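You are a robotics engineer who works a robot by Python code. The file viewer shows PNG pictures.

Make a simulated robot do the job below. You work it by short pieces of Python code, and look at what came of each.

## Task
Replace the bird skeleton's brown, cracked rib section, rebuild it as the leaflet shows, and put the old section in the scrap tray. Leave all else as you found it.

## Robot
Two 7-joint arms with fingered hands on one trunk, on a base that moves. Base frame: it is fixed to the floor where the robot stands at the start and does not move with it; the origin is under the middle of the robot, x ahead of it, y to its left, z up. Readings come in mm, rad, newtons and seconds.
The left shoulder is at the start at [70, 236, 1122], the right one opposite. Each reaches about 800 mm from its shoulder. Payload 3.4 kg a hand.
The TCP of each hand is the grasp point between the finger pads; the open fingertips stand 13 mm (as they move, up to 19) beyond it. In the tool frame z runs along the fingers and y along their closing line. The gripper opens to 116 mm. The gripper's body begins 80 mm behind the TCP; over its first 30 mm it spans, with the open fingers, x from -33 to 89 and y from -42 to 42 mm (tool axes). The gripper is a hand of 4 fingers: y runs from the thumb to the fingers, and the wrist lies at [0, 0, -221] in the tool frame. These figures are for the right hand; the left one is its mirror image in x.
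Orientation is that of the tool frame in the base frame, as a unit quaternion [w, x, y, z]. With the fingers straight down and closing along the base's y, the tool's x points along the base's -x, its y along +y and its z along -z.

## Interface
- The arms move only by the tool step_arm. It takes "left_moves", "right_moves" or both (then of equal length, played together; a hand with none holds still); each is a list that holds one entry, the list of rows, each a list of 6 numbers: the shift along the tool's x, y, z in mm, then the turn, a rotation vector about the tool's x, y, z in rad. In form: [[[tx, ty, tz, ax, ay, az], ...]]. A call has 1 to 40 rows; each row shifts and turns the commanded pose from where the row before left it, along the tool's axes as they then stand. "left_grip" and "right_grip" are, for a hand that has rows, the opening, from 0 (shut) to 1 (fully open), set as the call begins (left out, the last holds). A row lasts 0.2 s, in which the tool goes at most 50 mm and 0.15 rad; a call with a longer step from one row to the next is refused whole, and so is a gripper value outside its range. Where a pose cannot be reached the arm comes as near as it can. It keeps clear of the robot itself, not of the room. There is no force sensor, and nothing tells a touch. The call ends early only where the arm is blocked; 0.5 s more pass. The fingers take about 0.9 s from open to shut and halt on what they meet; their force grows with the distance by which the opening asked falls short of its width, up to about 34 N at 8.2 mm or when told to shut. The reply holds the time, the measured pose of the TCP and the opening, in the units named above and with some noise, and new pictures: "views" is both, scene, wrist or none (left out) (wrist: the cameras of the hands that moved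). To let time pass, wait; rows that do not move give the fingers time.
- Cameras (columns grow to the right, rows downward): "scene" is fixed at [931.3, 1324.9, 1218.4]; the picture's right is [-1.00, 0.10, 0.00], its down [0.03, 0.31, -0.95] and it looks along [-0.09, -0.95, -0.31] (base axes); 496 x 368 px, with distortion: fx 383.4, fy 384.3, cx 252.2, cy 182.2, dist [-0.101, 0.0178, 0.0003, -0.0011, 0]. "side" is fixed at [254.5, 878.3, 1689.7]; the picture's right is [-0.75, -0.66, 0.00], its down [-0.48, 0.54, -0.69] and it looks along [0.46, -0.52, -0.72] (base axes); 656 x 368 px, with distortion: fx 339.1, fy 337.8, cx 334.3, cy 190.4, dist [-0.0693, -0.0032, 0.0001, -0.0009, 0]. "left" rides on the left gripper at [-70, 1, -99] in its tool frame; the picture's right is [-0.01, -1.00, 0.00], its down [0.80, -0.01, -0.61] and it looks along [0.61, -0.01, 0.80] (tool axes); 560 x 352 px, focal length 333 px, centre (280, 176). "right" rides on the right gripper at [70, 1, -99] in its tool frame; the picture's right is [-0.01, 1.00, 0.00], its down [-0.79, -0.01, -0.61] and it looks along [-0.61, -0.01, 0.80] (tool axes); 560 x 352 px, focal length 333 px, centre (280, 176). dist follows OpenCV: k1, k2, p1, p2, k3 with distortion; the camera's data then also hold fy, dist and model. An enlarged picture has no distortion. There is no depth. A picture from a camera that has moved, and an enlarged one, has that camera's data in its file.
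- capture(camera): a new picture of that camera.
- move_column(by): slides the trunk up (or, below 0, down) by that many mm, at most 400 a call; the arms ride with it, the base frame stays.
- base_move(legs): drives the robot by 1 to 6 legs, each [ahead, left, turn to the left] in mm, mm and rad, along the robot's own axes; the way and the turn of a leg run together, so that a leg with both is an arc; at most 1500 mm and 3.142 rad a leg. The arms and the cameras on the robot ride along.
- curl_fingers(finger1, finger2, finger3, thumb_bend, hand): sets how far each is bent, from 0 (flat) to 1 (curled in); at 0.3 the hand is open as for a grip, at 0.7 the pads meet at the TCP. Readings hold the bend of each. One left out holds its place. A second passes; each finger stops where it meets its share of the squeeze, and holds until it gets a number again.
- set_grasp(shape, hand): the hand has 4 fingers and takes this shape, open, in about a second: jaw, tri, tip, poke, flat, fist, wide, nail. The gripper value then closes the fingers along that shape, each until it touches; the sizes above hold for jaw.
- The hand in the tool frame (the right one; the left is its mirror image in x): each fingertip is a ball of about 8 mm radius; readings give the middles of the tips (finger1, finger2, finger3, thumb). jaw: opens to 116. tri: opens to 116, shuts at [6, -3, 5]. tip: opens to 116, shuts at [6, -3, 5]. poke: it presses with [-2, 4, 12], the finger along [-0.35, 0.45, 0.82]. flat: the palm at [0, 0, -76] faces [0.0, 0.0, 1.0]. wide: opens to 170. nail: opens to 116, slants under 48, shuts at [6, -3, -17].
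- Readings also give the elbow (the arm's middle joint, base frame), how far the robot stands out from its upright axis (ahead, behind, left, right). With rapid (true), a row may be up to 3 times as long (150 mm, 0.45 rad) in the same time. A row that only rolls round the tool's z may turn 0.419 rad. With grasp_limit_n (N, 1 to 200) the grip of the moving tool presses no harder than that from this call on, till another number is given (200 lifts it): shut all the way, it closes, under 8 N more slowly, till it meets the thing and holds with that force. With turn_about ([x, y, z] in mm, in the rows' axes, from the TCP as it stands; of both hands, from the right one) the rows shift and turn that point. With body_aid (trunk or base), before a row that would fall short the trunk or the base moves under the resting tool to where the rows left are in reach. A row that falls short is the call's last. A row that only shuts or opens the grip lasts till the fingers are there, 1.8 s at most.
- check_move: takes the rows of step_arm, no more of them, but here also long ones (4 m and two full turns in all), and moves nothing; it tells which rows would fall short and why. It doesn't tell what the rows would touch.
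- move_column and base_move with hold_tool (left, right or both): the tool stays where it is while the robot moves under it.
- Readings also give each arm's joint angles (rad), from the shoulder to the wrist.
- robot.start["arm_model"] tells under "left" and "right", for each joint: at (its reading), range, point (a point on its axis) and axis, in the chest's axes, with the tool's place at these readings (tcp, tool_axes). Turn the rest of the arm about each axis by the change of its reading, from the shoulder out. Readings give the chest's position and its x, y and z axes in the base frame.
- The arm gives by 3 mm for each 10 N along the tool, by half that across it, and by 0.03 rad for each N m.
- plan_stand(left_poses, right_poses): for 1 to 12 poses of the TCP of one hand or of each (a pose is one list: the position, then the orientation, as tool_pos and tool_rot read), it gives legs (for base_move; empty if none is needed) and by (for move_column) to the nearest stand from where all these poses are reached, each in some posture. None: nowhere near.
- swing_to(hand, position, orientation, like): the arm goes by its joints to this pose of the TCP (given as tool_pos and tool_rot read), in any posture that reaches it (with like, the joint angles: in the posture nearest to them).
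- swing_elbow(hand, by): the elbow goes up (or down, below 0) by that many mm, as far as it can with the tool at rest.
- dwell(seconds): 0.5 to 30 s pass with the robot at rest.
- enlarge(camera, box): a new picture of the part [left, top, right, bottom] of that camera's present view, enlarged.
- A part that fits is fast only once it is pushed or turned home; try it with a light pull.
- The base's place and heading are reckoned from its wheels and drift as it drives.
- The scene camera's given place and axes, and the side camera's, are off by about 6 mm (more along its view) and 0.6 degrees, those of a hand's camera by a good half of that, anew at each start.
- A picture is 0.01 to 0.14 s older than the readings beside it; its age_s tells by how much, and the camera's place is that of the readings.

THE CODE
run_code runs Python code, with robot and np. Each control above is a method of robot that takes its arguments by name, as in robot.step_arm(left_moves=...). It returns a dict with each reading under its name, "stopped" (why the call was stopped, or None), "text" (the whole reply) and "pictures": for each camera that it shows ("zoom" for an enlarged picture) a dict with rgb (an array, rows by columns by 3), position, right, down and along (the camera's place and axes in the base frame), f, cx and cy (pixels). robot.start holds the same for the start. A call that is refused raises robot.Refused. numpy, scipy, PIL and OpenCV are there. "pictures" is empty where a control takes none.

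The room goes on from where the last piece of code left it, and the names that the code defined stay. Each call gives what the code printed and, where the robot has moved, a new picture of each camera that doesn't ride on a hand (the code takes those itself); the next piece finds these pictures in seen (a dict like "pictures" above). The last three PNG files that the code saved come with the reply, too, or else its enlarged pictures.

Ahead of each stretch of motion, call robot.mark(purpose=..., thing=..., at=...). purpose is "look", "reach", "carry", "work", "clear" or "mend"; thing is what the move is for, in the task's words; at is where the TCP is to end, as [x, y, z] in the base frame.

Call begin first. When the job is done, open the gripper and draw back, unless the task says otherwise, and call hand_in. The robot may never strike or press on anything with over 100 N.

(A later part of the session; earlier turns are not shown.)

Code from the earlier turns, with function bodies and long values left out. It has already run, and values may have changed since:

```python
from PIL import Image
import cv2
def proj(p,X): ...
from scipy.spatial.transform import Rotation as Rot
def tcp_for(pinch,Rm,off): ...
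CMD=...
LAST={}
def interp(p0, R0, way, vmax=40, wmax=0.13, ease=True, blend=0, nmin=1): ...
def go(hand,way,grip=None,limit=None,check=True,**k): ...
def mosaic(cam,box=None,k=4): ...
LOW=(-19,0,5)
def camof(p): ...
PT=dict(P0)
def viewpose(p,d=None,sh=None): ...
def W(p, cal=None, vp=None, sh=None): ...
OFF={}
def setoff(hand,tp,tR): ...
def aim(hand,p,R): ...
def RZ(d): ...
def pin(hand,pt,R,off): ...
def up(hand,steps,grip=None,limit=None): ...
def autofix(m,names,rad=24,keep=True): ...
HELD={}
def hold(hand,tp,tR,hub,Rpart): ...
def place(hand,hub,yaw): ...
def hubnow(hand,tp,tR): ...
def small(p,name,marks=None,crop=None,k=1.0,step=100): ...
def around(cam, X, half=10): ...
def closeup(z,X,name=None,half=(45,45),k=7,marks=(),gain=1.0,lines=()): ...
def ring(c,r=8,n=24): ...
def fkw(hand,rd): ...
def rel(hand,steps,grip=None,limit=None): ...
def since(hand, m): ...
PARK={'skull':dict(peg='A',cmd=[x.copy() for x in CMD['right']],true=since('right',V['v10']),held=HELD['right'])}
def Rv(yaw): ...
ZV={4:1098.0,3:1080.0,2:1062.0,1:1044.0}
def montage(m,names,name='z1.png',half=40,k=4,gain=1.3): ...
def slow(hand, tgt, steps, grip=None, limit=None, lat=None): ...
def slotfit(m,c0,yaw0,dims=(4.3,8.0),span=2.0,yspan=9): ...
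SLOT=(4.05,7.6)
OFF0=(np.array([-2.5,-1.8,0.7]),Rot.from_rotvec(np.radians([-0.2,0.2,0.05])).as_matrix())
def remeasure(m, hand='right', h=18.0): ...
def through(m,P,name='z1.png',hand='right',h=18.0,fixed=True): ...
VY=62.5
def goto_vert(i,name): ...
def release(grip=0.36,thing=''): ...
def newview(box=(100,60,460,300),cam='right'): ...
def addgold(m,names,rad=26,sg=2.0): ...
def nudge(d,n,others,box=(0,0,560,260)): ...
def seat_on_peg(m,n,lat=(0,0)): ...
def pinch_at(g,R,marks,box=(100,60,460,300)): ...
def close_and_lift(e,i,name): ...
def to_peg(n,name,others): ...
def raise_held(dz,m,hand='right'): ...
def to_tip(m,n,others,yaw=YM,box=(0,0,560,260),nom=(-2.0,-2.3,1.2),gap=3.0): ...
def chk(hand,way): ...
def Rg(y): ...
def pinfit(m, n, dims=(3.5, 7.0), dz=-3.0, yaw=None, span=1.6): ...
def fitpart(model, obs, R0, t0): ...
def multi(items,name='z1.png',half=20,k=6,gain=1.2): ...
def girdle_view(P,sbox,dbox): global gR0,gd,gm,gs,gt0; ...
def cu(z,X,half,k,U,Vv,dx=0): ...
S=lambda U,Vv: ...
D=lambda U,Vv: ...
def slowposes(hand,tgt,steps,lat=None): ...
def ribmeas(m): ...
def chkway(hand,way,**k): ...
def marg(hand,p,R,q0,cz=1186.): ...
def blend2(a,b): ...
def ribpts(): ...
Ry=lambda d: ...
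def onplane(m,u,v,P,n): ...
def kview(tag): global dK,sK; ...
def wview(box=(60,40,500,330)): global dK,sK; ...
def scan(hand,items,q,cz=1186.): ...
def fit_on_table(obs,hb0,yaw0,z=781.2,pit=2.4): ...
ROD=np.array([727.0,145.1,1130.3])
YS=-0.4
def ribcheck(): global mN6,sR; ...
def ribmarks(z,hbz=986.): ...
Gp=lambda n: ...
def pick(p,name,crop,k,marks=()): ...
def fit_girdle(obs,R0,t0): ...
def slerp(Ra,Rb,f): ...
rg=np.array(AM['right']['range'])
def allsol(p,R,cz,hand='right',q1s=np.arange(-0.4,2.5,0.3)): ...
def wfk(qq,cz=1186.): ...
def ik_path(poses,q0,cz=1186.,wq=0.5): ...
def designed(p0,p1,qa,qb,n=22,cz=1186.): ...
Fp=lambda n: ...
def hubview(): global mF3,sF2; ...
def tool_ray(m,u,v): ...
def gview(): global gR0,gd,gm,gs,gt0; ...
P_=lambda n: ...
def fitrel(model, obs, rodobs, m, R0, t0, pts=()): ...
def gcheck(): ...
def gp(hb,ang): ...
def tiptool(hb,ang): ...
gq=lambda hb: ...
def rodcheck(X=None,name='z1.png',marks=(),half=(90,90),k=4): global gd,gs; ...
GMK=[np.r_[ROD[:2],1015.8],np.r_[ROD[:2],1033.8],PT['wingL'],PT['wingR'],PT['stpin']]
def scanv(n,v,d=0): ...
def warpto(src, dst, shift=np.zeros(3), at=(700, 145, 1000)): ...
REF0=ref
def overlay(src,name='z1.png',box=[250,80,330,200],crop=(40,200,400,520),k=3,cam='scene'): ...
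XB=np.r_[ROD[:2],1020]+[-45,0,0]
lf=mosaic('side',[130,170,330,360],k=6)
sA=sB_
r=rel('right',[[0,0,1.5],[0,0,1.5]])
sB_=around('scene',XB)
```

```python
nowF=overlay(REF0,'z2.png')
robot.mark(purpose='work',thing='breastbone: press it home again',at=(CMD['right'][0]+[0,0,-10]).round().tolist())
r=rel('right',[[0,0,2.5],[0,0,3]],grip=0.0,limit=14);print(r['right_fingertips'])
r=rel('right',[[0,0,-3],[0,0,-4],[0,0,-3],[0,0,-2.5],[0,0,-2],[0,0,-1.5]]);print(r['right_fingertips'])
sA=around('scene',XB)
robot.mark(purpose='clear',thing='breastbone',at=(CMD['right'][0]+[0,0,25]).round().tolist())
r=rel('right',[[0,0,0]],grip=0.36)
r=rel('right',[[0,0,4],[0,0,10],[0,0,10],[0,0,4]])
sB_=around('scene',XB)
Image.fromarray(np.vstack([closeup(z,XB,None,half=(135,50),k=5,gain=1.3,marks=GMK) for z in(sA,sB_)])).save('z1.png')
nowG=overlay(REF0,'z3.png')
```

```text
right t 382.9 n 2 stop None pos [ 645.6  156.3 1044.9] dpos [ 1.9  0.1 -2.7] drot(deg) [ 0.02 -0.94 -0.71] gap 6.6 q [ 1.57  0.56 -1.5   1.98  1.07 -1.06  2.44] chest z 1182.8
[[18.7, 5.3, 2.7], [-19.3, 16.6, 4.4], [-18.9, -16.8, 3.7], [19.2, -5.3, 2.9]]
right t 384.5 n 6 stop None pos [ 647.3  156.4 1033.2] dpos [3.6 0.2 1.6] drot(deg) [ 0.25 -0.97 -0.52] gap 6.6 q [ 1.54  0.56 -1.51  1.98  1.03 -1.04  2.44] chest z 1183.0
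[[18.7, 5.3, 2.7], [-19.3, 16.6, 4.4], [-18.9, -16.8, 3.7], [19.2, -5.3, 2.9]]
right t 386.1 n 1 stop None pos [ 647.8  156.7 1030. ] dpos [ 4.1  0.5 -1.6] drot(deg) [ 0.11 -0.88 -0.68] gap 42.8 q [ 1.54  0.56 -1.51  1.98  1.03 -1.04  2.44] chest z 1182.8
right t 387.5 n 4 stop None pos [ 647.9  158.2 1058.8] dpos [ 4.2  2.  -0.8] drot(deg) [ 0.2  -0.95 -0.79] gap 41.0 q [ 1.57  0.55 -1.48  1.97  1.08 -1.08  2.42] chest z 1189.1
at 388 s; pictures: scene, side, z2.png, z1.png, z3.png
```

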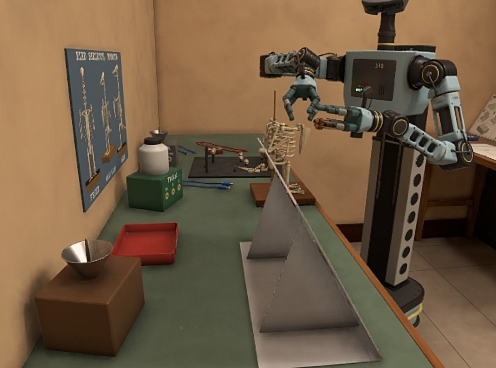

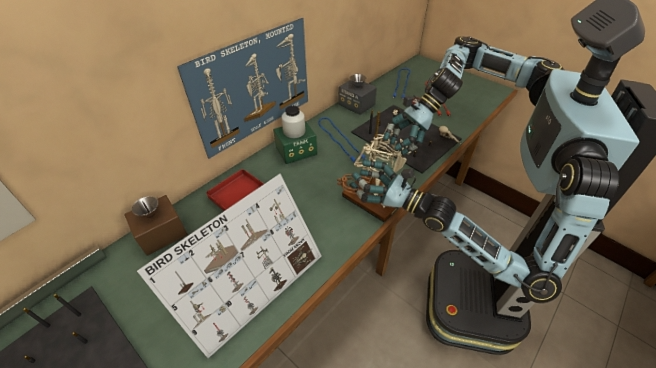

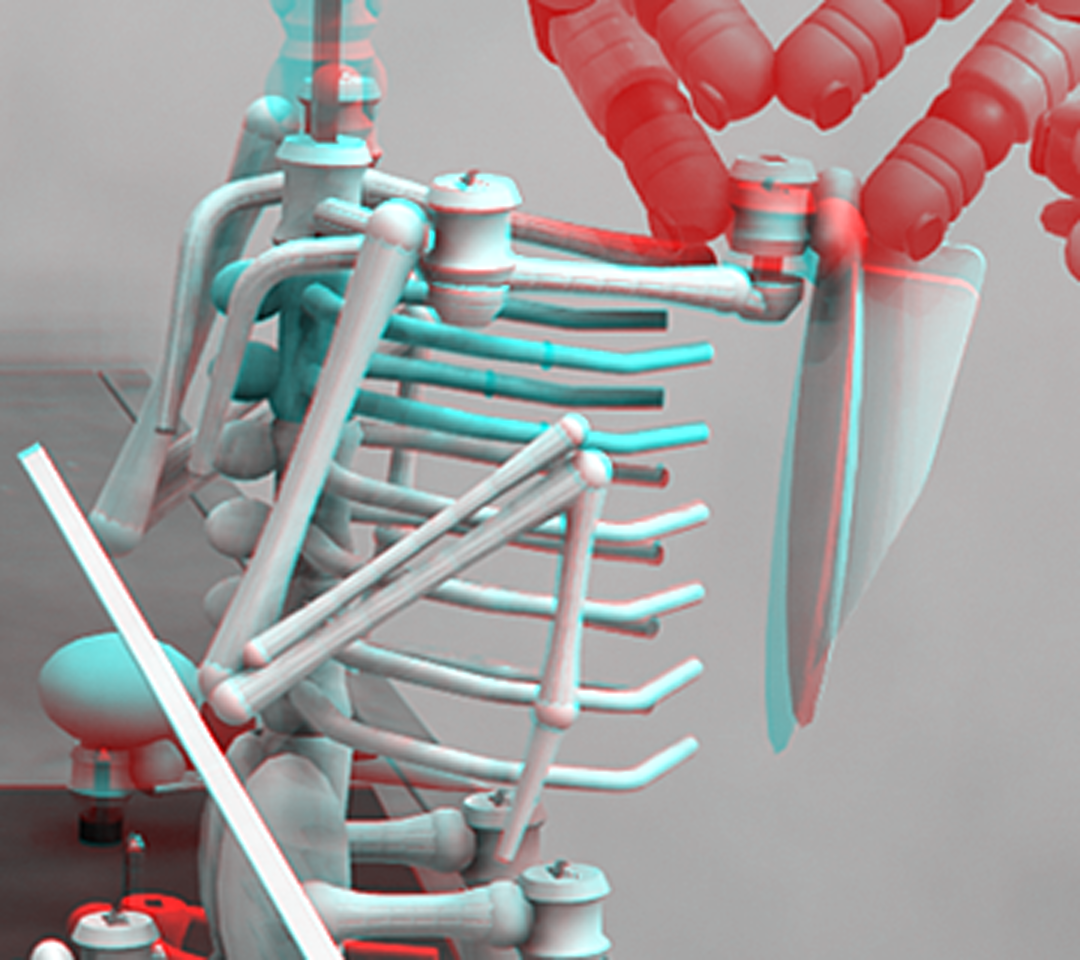

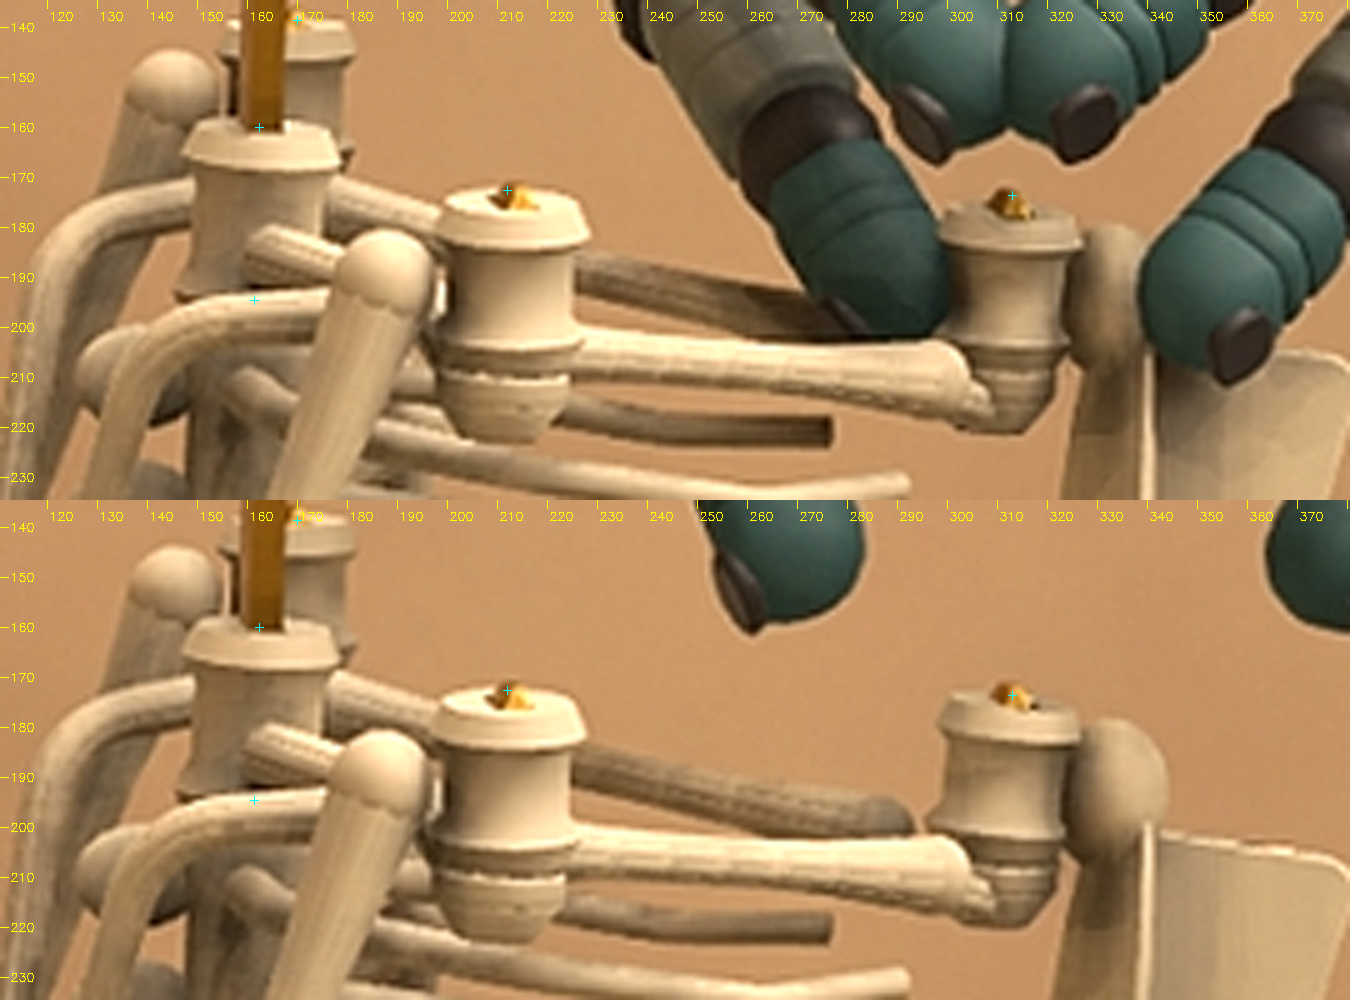

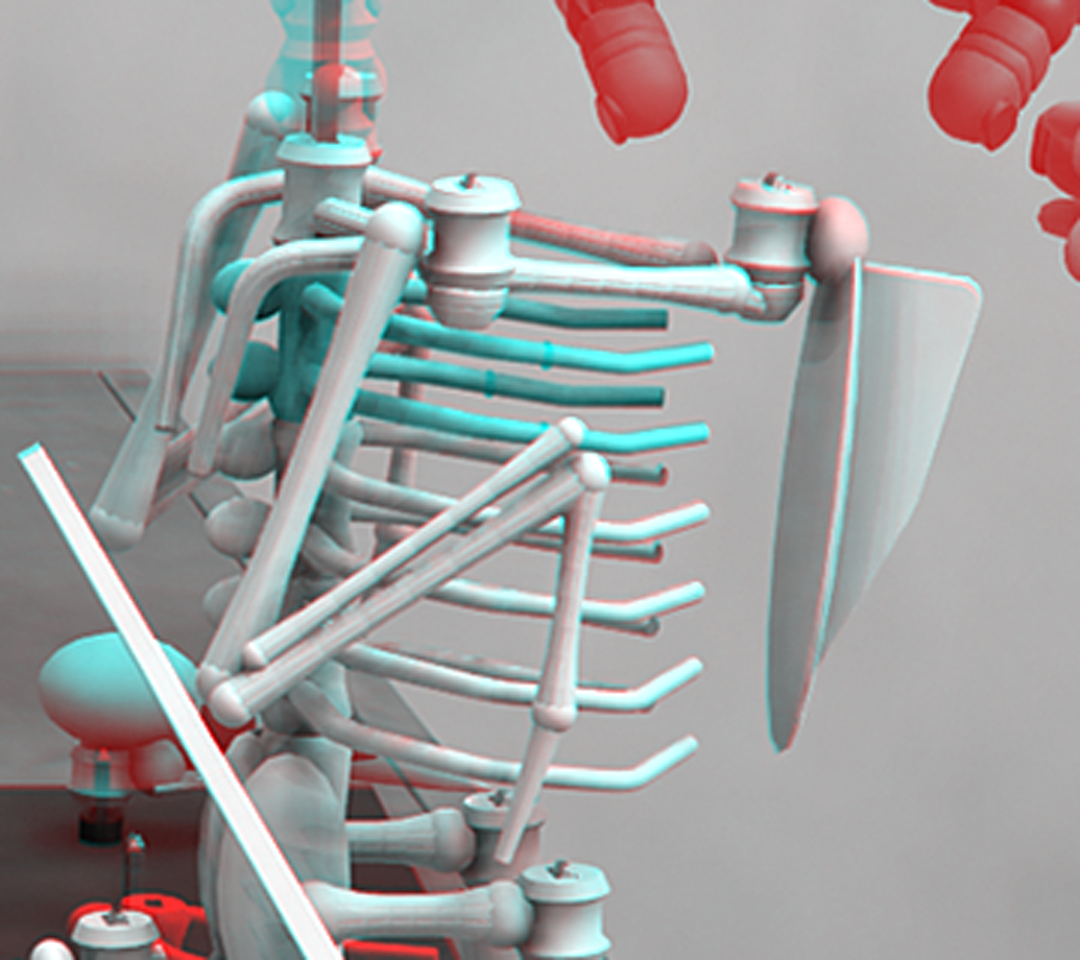

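```python
print({k:np.round(v,1).tolist() for k,v in PT.items()})
for k,v in PARK.items(): print(k,v if not isinstance(v,dict) else {a:(np.round(b,2).tolist() if isinstance(b,np.ndarray) else b) for a,b in v.items()})
print(VY,ZV,OFF0)
p,R=CMD['right']
for n in 'EDCH':
    way=[(p+[-5,-110,10],R),pin('right',PT[n]+[-3,2,90],Rv(-3.7),LOW),pin('right',PT[n]+[-3,2,-8],Rv(-3.7),LOW)]
    ps=interp(p,R,way,blend=25);print(n,len(ps),end=' ');chk('right',ps)
    qs=ik_path(ps,np.array(LAST['right']['right_joint angles']));print(qs[-1][0].round(2),round(max(e for q,e in qs),1))
print(rg.T)
```

```text
{'J': [940.0, -141.2, 908.2], 'H': [909.7, -286.3, 846.6], 'G': [934.1, -361.0, 812.9], 'I': [944.8, -216.3, 811.2], 'C': [784.2, -357.1, 812.8], 'D': [788.5, -295.5, 812.9], 'E': [772.9, -234.4, 812.8], 'F': [829.4, -143.2, 813.1], 'A': [691.1, -328.4, 812.9], 'B': [697.6, -239.1, 812.9], 'K': [708.9, -134.7, 813.0], 'matFR': [991.3, -404.8, 786.9], 'matFL': [1012.4, -96.3, 786.9], 'beak': [628.7, 146.0, 1125.5], 'jawtip': [632.3, 145.6, 1111.9], 'stpin': [646.7, 145.6, 1026.3], 'wingL': [713.1, 205.3, 1036.6], 'tailpin': [760.0, 144.4, 896.3], 'hipL': [685.3, 171.3, 910.3], 'hipR': [685.0, 119.1, 910.4], 'wingR': [712.0, 84.7, 1036.2], 'rod': [727.0, 145.1, 1130.3], 'jawhub': [737.8, -128.5, 798.4], 'jawtip2': [811.0, -188.5, 794.9], 'crackLU': [691.4, 164.0, 999.9], 'crackRU': [691.0, 116.9, 1000.5]}
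skull {'peg': 'A', 'cmd': [array([ 674.44, -325.49,  826.4 ]), array([[ 0.98, -0.06,  0.17],
       [-0.06, -1.  , -0.  ],
       [ 0.17, -0.01, -0.99]])], 'true': (array([ 671.93, -326.57,  828.23]), array([[ 0.98, -0.06,  0.17],
       [-0.06, -1.  , -0.01],
       [ 0.17, -0.01, -0.99]])), 'held': (array([14.27, -0.67, 31.31]), array([[ 0.99, -0.  ,  0.17],
       [-0.  , -1.  , -0.  ],
       [ 0.17,  0.  , -0.99]]))}
v4 H
v3 C
v2 D
v1 E
girdle {'cmd': [array([ 943.64, -127.92,  912.46]), array([[ 0.1 ,  0.99,  0.04],
       [ 0.74, -0.1 ,  0.67],
       [ 0.67, -0.04, -0.74]])]}
62.5 {4: 1098.0, 3: 1080.0, 2: 1062.0, 1: 1044.0} (array([-2.5, -1.8,  0.7]), array([[ 1., -0.,  0.],
       [ 0.,  1.,  0.],
       [-0., -0.,  1.]]))
E 16 every row is in reach
[ 1.19  1.56 -1.8   1.95  1.46 -0.43  1.37] 0.0
D 17 every row is in reach
[ 1.26  1.65 -1.87  1.84  1.86 -0.45  0.9 ] 0.0
C 18 every row is in reach
[ 1.4   1.76 -2.02  1.76  2.11 -0.53  0.56] 0.0
H 18 every row is in reach
[ 1.19  1.34 -1.58  1.33  2.07 -0.73  0.71] 0.0
[[-1.15 -0.4  -2.57  0.03 -2.86 -2.01 -3.  ]
 [ 2.97  2.57  2.57  2.51  2.86  2.01  3.  ]]
at 388 s; pictures: scene, side
```

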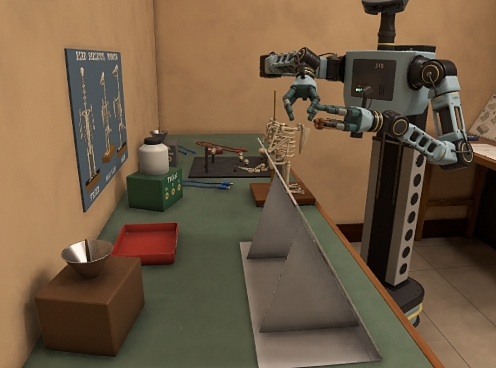

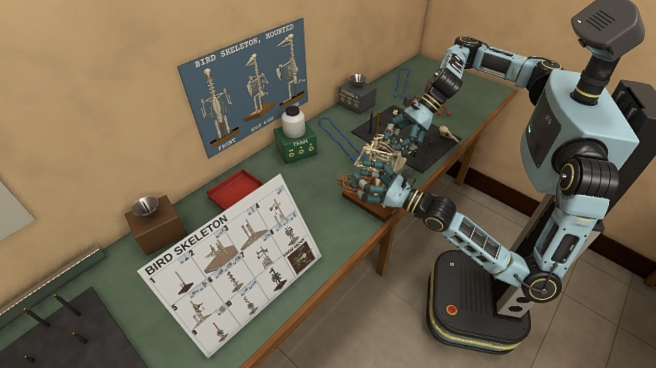

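```python
PT0={k:np.array(v,float).copy() for k,v in PT.items()}
PEGS='ABCDEFGHIJK'
for n in list(PEGS)+['matFR','matFL']: PT[n]=PT0[n]+[-2.8,2.0,0]
OFF['right']=(np.array([1.0,0,-1.0]),Rot.from_rotvec(np.radians([0.1,-0.6,-0.6])).as_matrix())
YM=-3.7
g=PT['E']+[0,0,-8]
robot.mark(purpose='reach',thing='first neck bone',at=tcp_for(g,Rv(YM),LOW).round().tolist())
p,R=CMD['right']
r=go('right',[(p+[-2,-120,10],R),pin('right',g+[-10,10,95],Rv(YM),LOW),pin('right',g+[0,0,24],Rv(YM),LOW)],blend=30)
m=newview((0,0,560,320));tp,tR=autofix(m,['E','F','K','B','D','J','I'],rad=22,keep=False)
small(m,'z1.png',marks=[proj(W(m),PT[n]) for n in PEGS]+[proj(W(m),tp+tR@LOW)],k=0.6)
```

```text
right t 391.8 n 15 stop None pos [ 779.  -222.7  844.4] dpos [ 3.3 -1.1 -0.4] drot(deg) [ 0.02 -0.65 -0.55] gap 41.0 q [ 1.09  1.61 -1.62  2.01  1.44 -0.48  1.41] chest z 1182.8
[('E', 1122.6, 757.1), ('K', 207.7, 319.1), ('D', 1504.0, 1115.5)]
view v133 dev [ 0.1   0.77 -0.68] [-0.02 -0.02 -0.11] res px [ 0.8 -3.1  0.4  0.1 -1.5  2.2] 
   true-cmd [ 2.85 -0.15 -1.65] [-0.   -0.71 -0.63]
at 392 s; pictures: scene, side, z1.png
```

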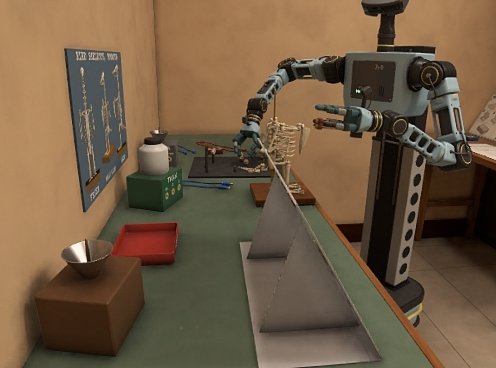

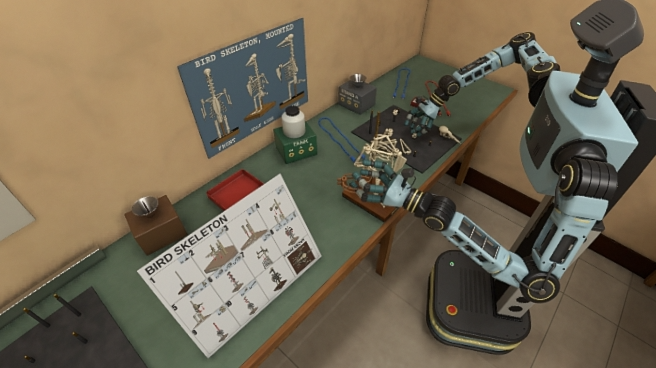

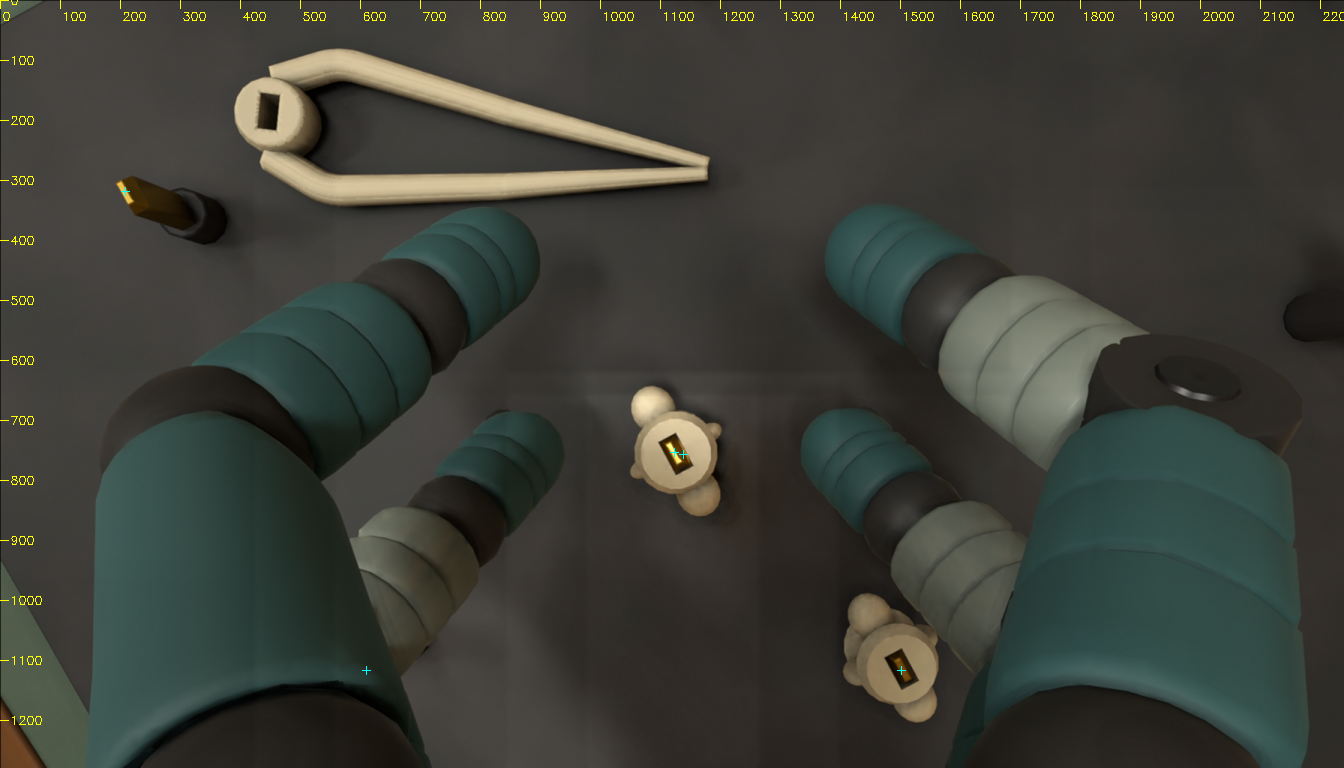

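```python
def down_to(g,R,m,marks,box=(0,0,560,320)):
    tp,tR=viewpose(m);setoff('right',tp,tR);print('pinch-g',(tp+tR@LOW-g).round(1))
    r=slow('right',pin('right',g,R,LOW),[5,8,6,3],lat=[2,2,1,0])
    m=newview(box);tp,tR=autofix(m,marks,rad=22,keep=False);e=g-(tp+tR@LOW);print('left to go',e.round(2))
    small(m,'z1.png',marks=[o[1:] for o in m['obs']]+[proj(W(m),g),proj(W(m),tp+tR@LOW)],k=0.5)
    return m,e
mE=m
m,e=down_to(g,Rv(YM),m,['E','K','D'])
z=around('scene',g);closeup(z,g,'z2.png',half=(60,45),k=7,gain=1.4,marks=[g,PT['E']]);
```

```text
pinch-g [ 1.9 -0.2 23.4]
right t 393.0 n 4 stop None pos [ 776.6 -222.5  820.8] dpos [ 2.7 -1.1 -0.7] drot(deg) [-0.1  -0.88 -0.72] gap 41.0 q [ 1.05  1.57 -1.65  1.97  1.4  -0.42  1.43] chest z 1182.8
[('E', 1140.8, 761.4), ('K', 57.3, 246.7), ('D', 1582.9, 1182.0)]
view v134 dev [-0.26  0.85 -0.36] [-0.1  -0.05 -0.06] res px [-1.9 -2.7  0.9  0.2  0.5  2. ] 
   true-cmd [ 2.63 -0.67 -1.78] [-0.19 -0.93 -0.72]
left to go [0.18 0.56 0.12]
at 393 s; pictures: scene, side, z1.png, z2.png
```

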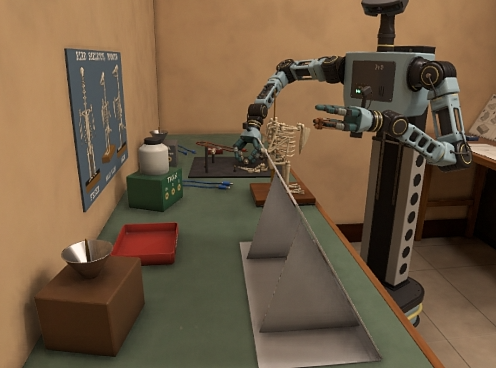

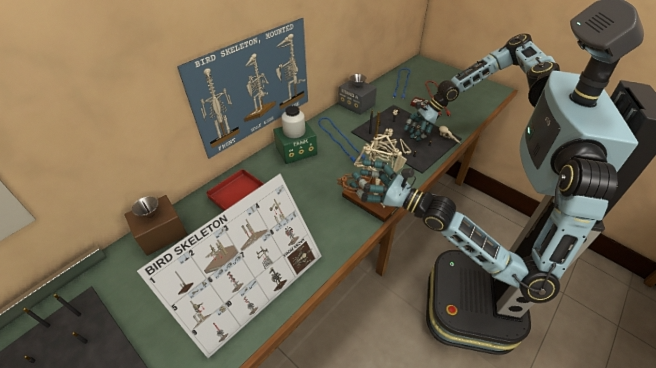

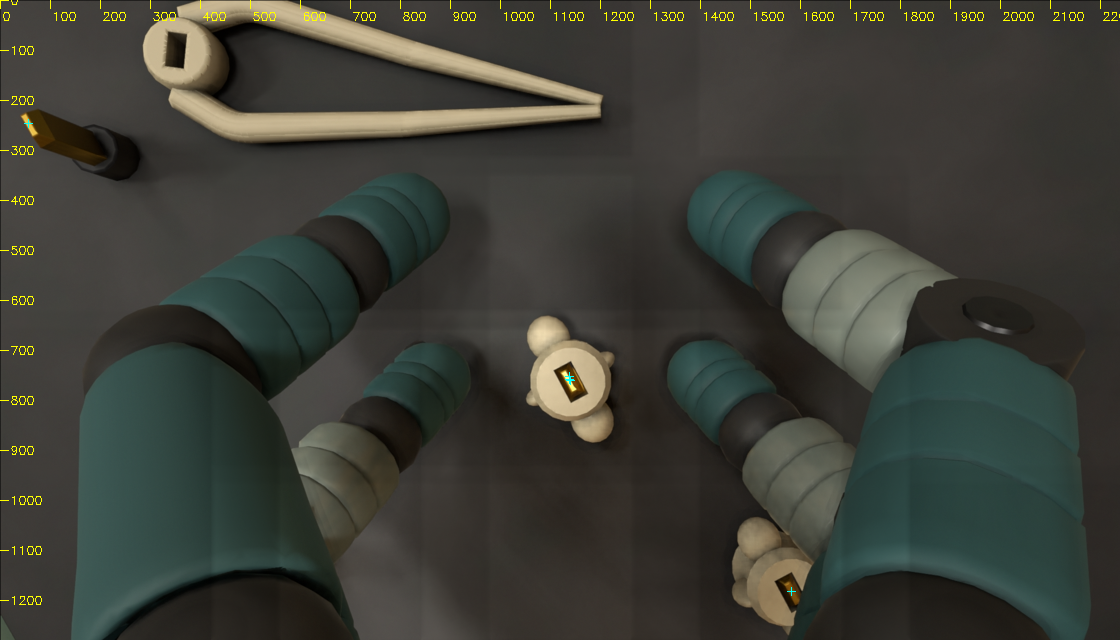

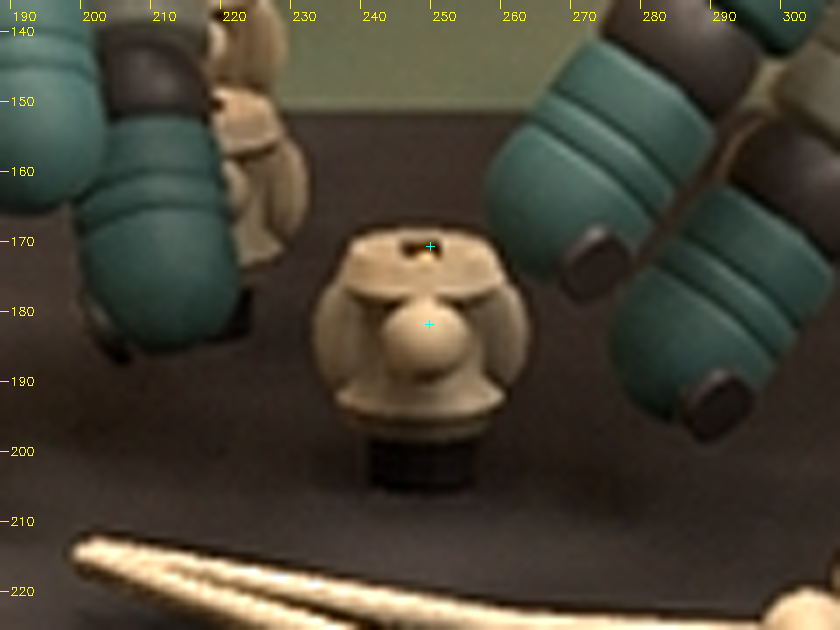

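```python
def lift_vert(n,name,marks):
    r=rel('right',[[0,0,0]],grip=0.0,limit=5);print(r['right_fingertips'])
    m=newview((0,0,560,320));tp,tR=autofix(m,marks,rad=22,keep=False)
    top=np.r_[PT[n][:2],PT[n][2]+0.2];hold('right',tp,tR,top-[0,0,18],RZ(YM));remeasure(m);print(HELD['right'][0])
    robot.mark(purpose='carry',thing=name,at=place('right',ROD+[0,0,20],YS)[0].round().tolist())
    r=up('right',[1,1.5,2.5,4,6,7,5]);print(r['right_fingertips'])
    m2=newview((0,0,560,320));autofix(m2,marks,rad=22,keep=False)
    tp,tR=viewpose(m2);hb=hubnow('right',tp,tR)[0];z=around('scene',hb)
    a=cv2.resize(blend2(m,m2)[600:920,980:1300],None,fx=2,fy=2)
    Image.fromarray(np.hstack([a,closeup(z,hb,None,half=(64,64),k=5,gain=1.4,marks=[hb,hb+[0,0,18],PT[n]])])).save('z1.png')
    return m2
m=lift_vert('E','first neck bone',['E','K','D'])
```

```text
right t 395.0 n 1 stop None pos [ 776.6 -222.5  820.8] dpos [ 2.7 -1.1 -0.7] drot(deg) [-0.09 -0.75 -0.57] gap 1.8 q [ 1.05  1.57 -1.65  1.97  1.4  -0.42  1.43] chest z 1182.8
[[18.8, 6.6, 3.6], [-19.5, 12.9, 4.1], [-18.4, -12.4, 5.3], [19.2, -4.5, 4.5]]
[('E', 1135.2, 762.5), ('K', 56.2, 246.2)]
view v135 dev [ 0.17  0.9  -0.6 ] [-0.01 -0.01  0.04] res px [-0.1 -0.8 -0.   0.5] 
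   true-cmd [ 3.09 -0.62 -2.02] [-0.09 -0.83 -0.55]
slot moved [-0.01 -0.24  0.  ] yaw -2.3 score 21.4
[-24.35  -0.41  12.77]
right t 397.2 n 7 stop None pos [ 775.3 -222.9  846.5] dpos [ 1.4 -1.5 -2. ] drot(deg) [-0.09 -0.75 -0.57] gap 1.8 q [ 1.08  1.62 -1.61  2.03  1.43 -0.48  1.42] chest z 1182.8
[[18.8, 6.6, 3.6], [-19.5, 12.9, 4.1], [-18.4, -12.4, 5.3], [19.2, -4.5, 4.5]]
[('E', 1141.2, 730.8), ('K', 247.9, 307.7)]
view v136 dev [ 0.65 -0.    0.64] [ 0.01  0.   -0.09] res px [ 0.1  1.1  0.2 -1.2] 
   true-cmd [ 1.59 -1.25 -1.54] [-0.02 -0.83 -0.63]
at 397 s; pictures: scene, side, z1.png
```

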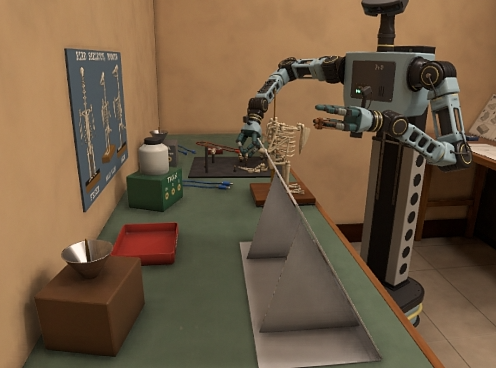

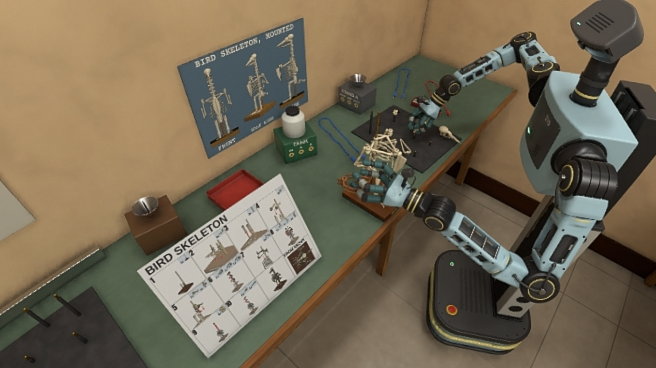

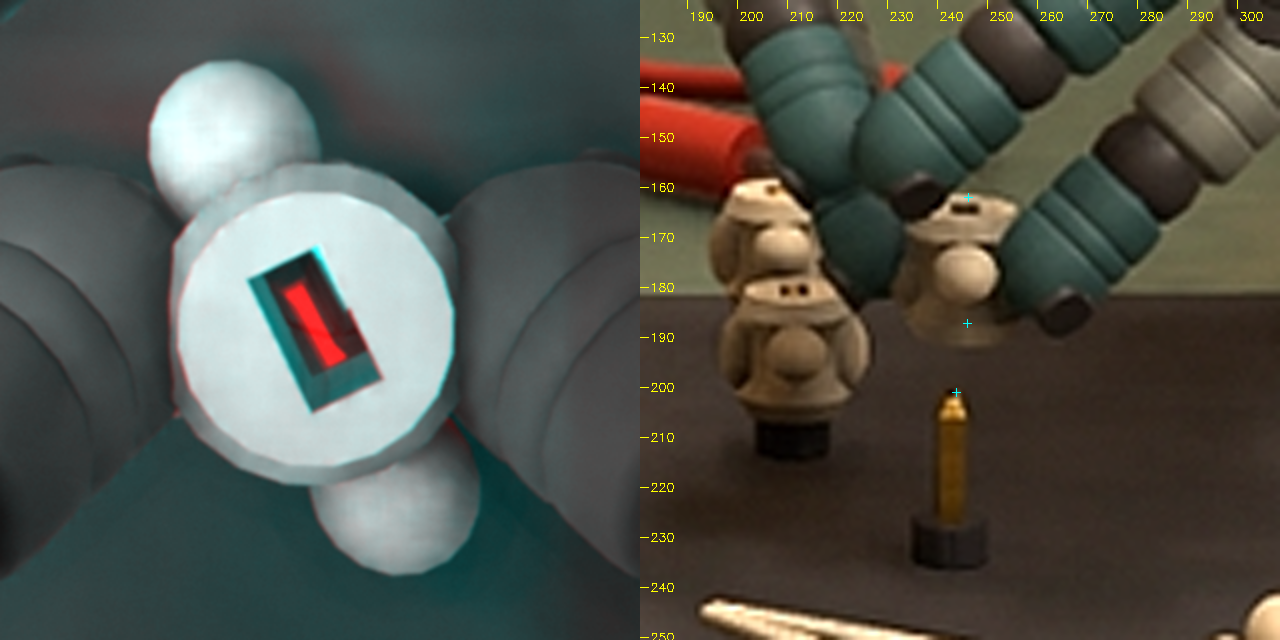

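```python
def to_rod(gap=20):
    OFF['right']=(np.array([2.3,0.0,-1.3]),Rot.from_rotvec(np.radians([0.1,-0.85,-0.7])).as_matrix())
    p,R=CMD['right']
    way=[(p+[0,10,70],R),place('right',ROD+[15,-130,5],YS),place('right',ROD+[4,-35,gap+14],YS),place('right',ROD+[0,0,gap],YS)]
    r=go('right',way,blend=25)
    return rodview()
def rodview(box=(100,0,460,320)):
    global gs,gd
    m=newview(box);tp,tR=autofix(m,['wingL','wingR','stpin','tailpin'],rad=16,keep=False)
    hb,rv=hubnow('right',tp,tR);print('hub-ROD',(hb-ROD).round(2),rv.round(2))
    o,Rr=HELD['right'];Rp=tR@Rr;w=W(m)
    mk=[hb+Rp@[sx*SLOT[0]/2,sy*SLOT[1]/2,z] for sx in(-1,1) for sy in(-1,1) for z in(0,18)]
    c=proj(w,hb+Rp[:,2]*9);mm=dict(m);mm['rgb']=(m['rgb']*1.4).clip(0,255).astype(np.uint8)
    im=small(mm,None,marks=[proj(w,x) for x in mk+[ROD]],crop=(int(c[0])-100,int(c[1])-100,int(c[0])+100,int(c[1])+100),k=3,step=20)
    X=(ROD+hb)/2+[0,0,4];gs=around('scene',X);gd=around('side',X)
    Image.fromarray(np.hstack([im]+[closeup(z,X,None,half=(50,60),k=5,gain=1.3,marks=[ROD,hb,hb+Rp[:,2]*18]) for z in(gs,gd)])).save('z1.png')
    for z in(gs,gd): print(camof(z),'rod',proj(W(z),ROD).round(1),'top',proj(W(z),hb+Rp[:,2]*18).round(1),'bottom',proj(W(z),hb).round(1))
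    print('hand rod',proj(w,ROD).round(1),'top',proj(w,hb+Rp[:,2]*18).round(1),'bottom',proj(w,hb).round(1))
    return m
m=to_rod()
```

```text
right t 401.7 n 16 stop None pos [ 732.3  155.5 1176.6] dpos [ 1.8 -0.8  0.6] drot(deg) [-0.05 -0.67 -0.66] gap 2.0 q [ 1.75  0.38 -1.26  1.44  1.43 -1.42  2.01] chest z 1184.5
[('wingR', 794.9, 996.2), ('tailpin', 825.7, 631.3)]
view v137 dev [ 0.06 -0.37 -0.17] [-0.05 -0.01 -0.01] res px [-0.2 -0.5  0.6  1.1] 
   true-cmd [ 1.7  -1.27  0.34] [-0.1  -0.69 -0.65]
hub-ROD [-0.66 -1.36 21.7 ] [-0.2   0.16 -0.35]
scene rod [246.1 218. ] top [249.4 137. ] bottom [248.3 173.8]
side rod [322.7 214.7] top [333.2 144.2] bottom [329.7 176.4]
hand rod [733.4 725.3] top [736.3 763.9] bottom [734.7 750.3]
at 402 s; pictures: scene, side, z1.png
```

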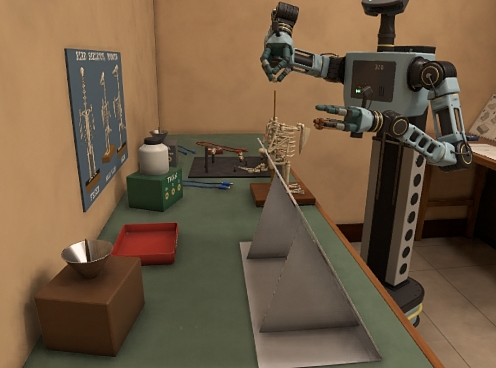

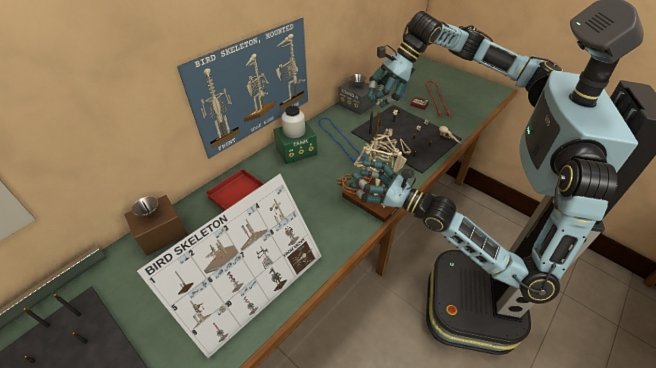

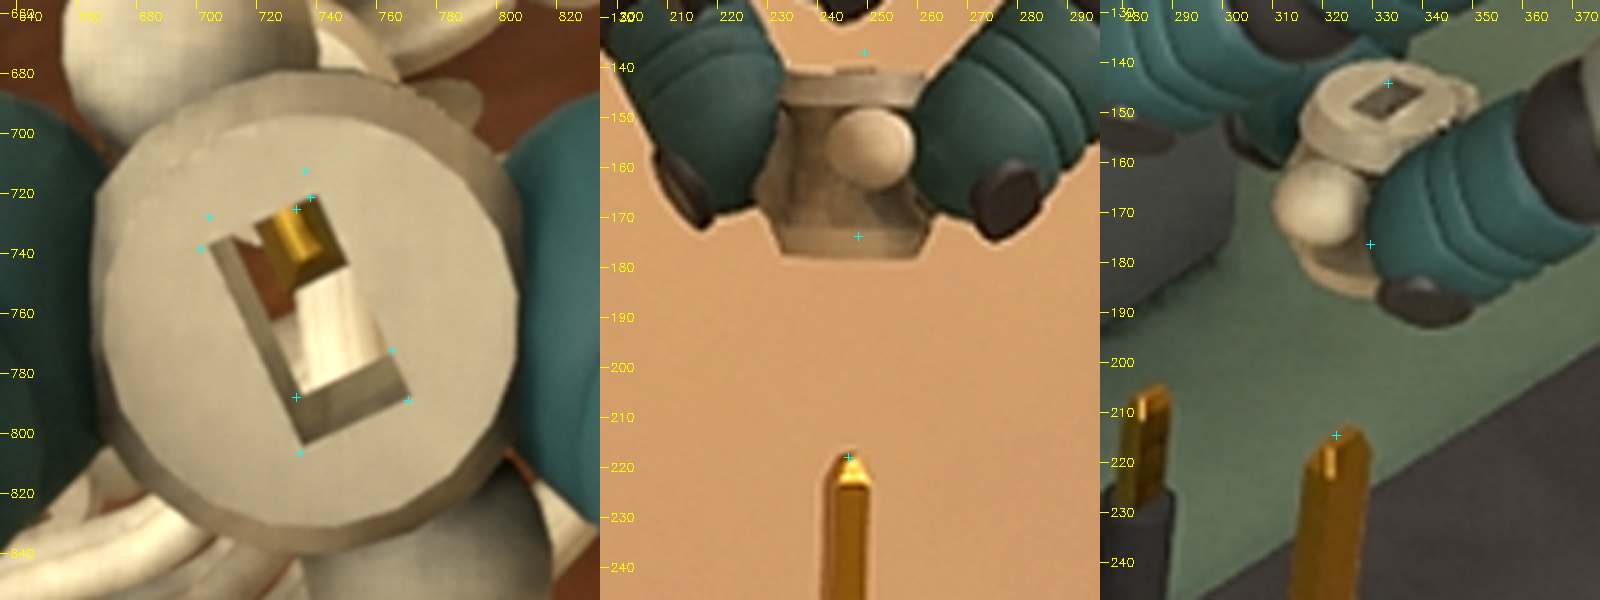

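```python
p,R=CMD['right']
r=slow('right',(p+[0.2,1.2,-16],R),[5,6,4,2],lat=[2,2,1,0])
m=rodview()
```

```text
right t 402.9 n 4 stop None pos [ 732.5  157.3 1159.4] dpos [ 1.8 -0.2 -0.6] drot(deg) [-0.17 -0.75 -0.6 ] gap 2.0 q [ 1.73  0.39 -1.29  1.47  1.42 -1.38  2.03] chest z 1185.2
[('wingR', 802.4, 1029.8), ('tailpin', 832.1, 638.3)]
view v138 dev [-0.09 -0.01 -0.07] [-0.01  0.   -0.  ] res px [-0.1 -0.1  0.1  0.3] 
   true-cmd [ 1.74 -0.4  -0.81] [-0.14 -0.74 -0.62]
hub-ROD [-0.39  0.7   4.55] [-0.24  0.11 -0.33]
scene rod [246.1 200.1] top [248.5 154.4] bottom [247.4 191. ]
side rod [322.7 196.8] top [326.8 158.5] bottom [323.4 189.9]
hand rod [740. 751.] top [736.3 763.9] bottom [734.7 750.3]
at 403 s; pictures: scene, side, z1.png
```

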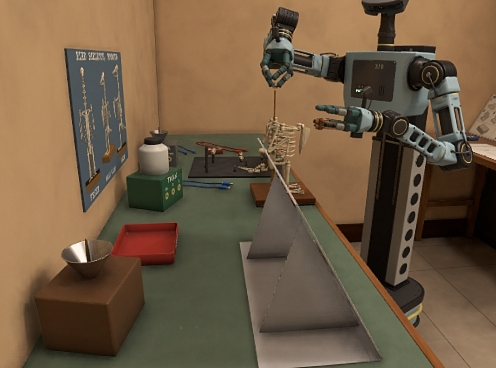

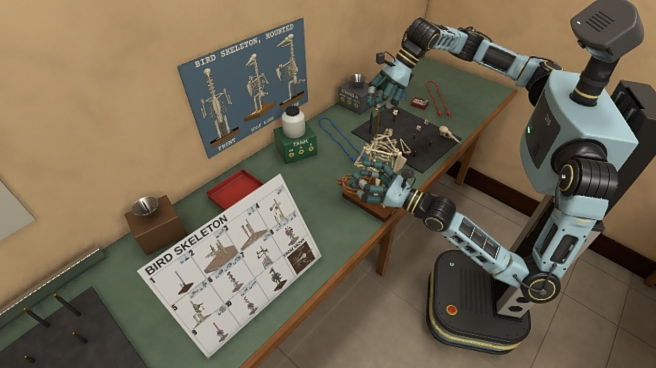

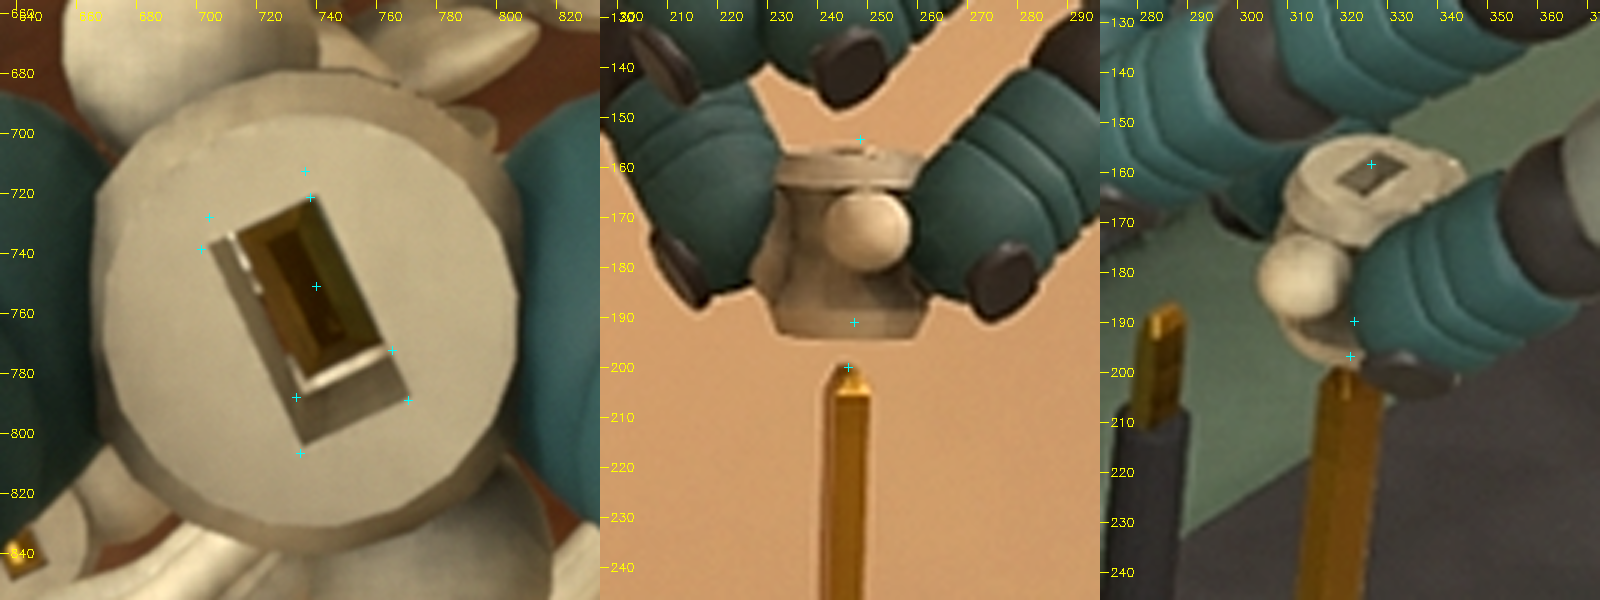

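```python
def slide(total):
    st=[1.5,2,2.5,3,5];rest=total-sum(st)-6
    n=max(int(np.ceil(rest/11)),1);st+= [rest/n]*n+[4,2]
    return up('right',[-s for s in st])
def stackview(zc,name='z1.png',marks=()):
    X=np.r_[ROD[:2],zc];gs=around('scene',X);gd=around('side',X)
    mk=[np.r_[ROD[:2],z] for z in marks]
    Image.fromarray(np.hstack([closeup(z,X,None,half=(60,60),k=6,gain=1.3,marks=mk) for z in(gs,gd)])).save(name);return gs
r=slide(96)
s_a=stackview(1040,marks=[1033.8,1052])
```

```text
right t 406.1 n 14 stop None pos [ 733.6  156.9 1061.6] dpos [ 2.9 -0.6 -2.4] drot(deg) [-0.05 -0.67 -0.66] gap 1.8 q [ 1.58  0.46 -1.39  1.6   1.29 -1.22  2.09] chest z 1183.6
at 406 s; pictures: scene, side, z1.png
```

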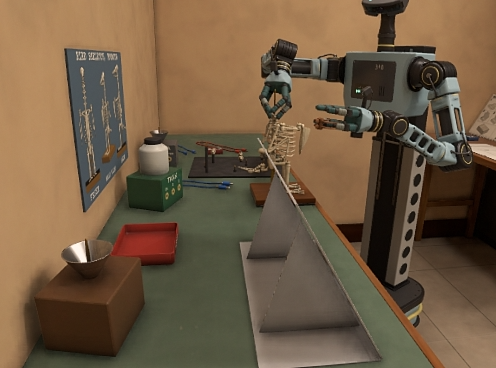

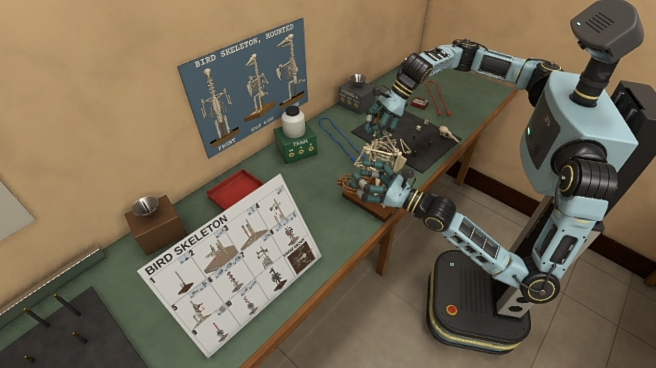

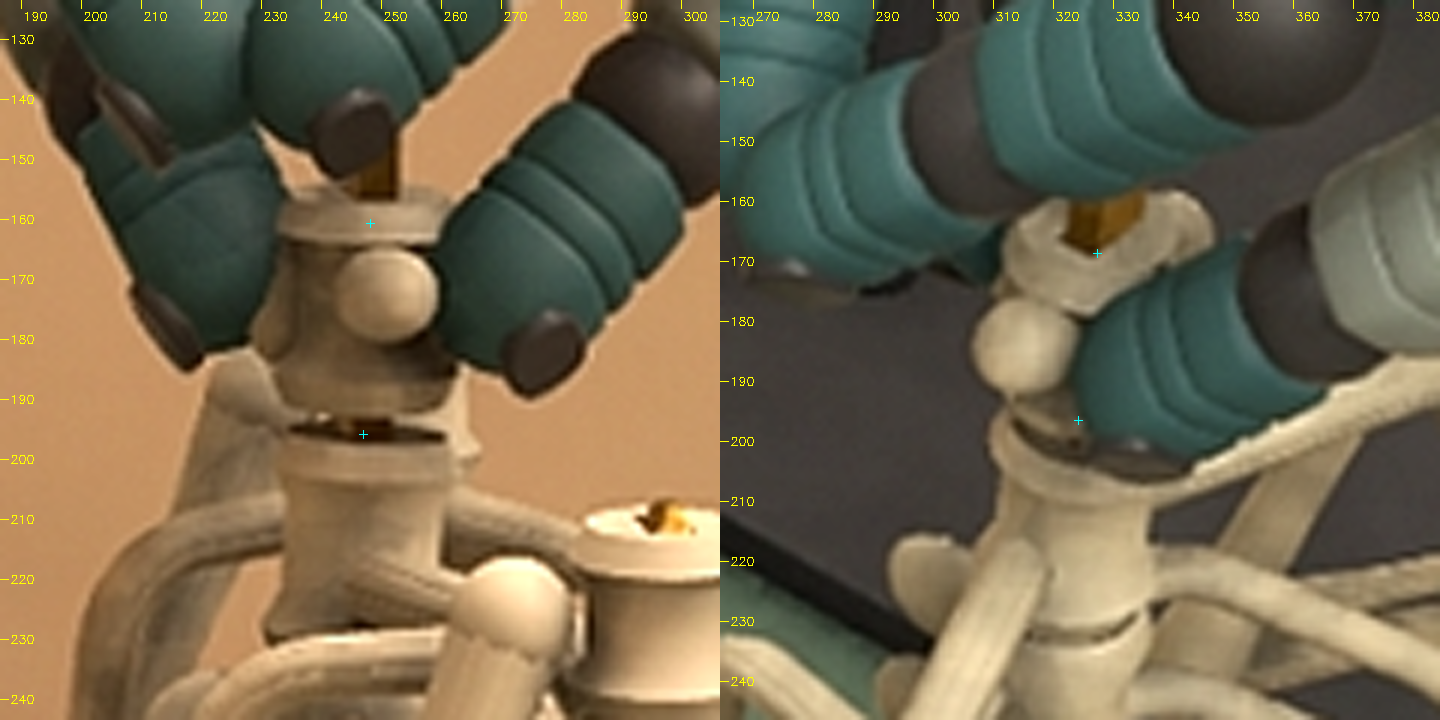

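```python
robot.mark(purpose='work',thing='first neck bone: press home and try with a light pull',at=(CMD['right'][0]+[0,0,-6]).round().tolist())
X=np.r_[ROD[:2],1040];mk=[np.r_[ROD[:2],z] for z in(1033.8,1052)];S=[]
r=rel('right',[[0,0,-2],[0,0,-2],[0,0,-1.5],[0,0,-1]],grip=0.0,limit=14);S.append(around('scene',X));print(r['right_fingertips'])
r=rel('right',[[0,0,1.5],[0,0,1.5],[0,0,0]],grip=0.0,limit=1);S.append(around('scene',X));print(r['right_fingertips'])
r=rel('right',[[0,0,1.2],[0,0,1.2]]);S.append(around('scene',X));print(r['right_fingertips'])
Image.fromarray(np.hstack([closeup(z,X,None,half=(45,50),k=7,gain=1.3,marks=mk) for z in S])).save('z1.png')
```

```text
right t 407.1 n 4 stop None pos [ 733.1  156.5 1058.5] dpos [ 2.4 -1.   1. ] drot(deg) [-0.05 -0.67 -0.66] gap 1.5 q [ 1.57  0.46 -1.39  1.6   1.28 -1.21  2.09] chest z 1183.8
[[18.5, 6.1, 3.6], [-18.8, 11.8, 4.2], [-19.1, -13.0, 4.6], [18.9, -4.1, 4.8]]
right t 408.3 n 3 stop None pos [ 733.4  156.3 1058.8] dpos [ 2.7 -1.2 -1.7] drot(deg) [-0.22 -0.66 -0.58] gap 1.0 q [ 1.57  0.46 -1.39  1.6   1.28 -1.22  2.09] chest z 1183.7
[[18.4, 7.9, 5.1], [-19.5, 12.0, 5.2], [-19.4, -15.2, 4.7], [19.7, -6.3, 5.2]]
right t 409.3 n 2 stop None pos [ 733.9  155.8 1062. ] dpos [ 3.2 -1.7 -0.9] drot(deg) [-0.14 -0.73 -0.69] gap 2.7 q [ 1.57  0.46 -1.39  1.6   1.28 -1.22  2.09] chest z 1183.7
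[[19.3, 8.2, 3.8], [-19.0, 13.7, 4.8], [-19.4, -15.2, 4.7], [19.2, -6.1, 3.9]]
at 409 s; pictures: scene, side, z1.png
```

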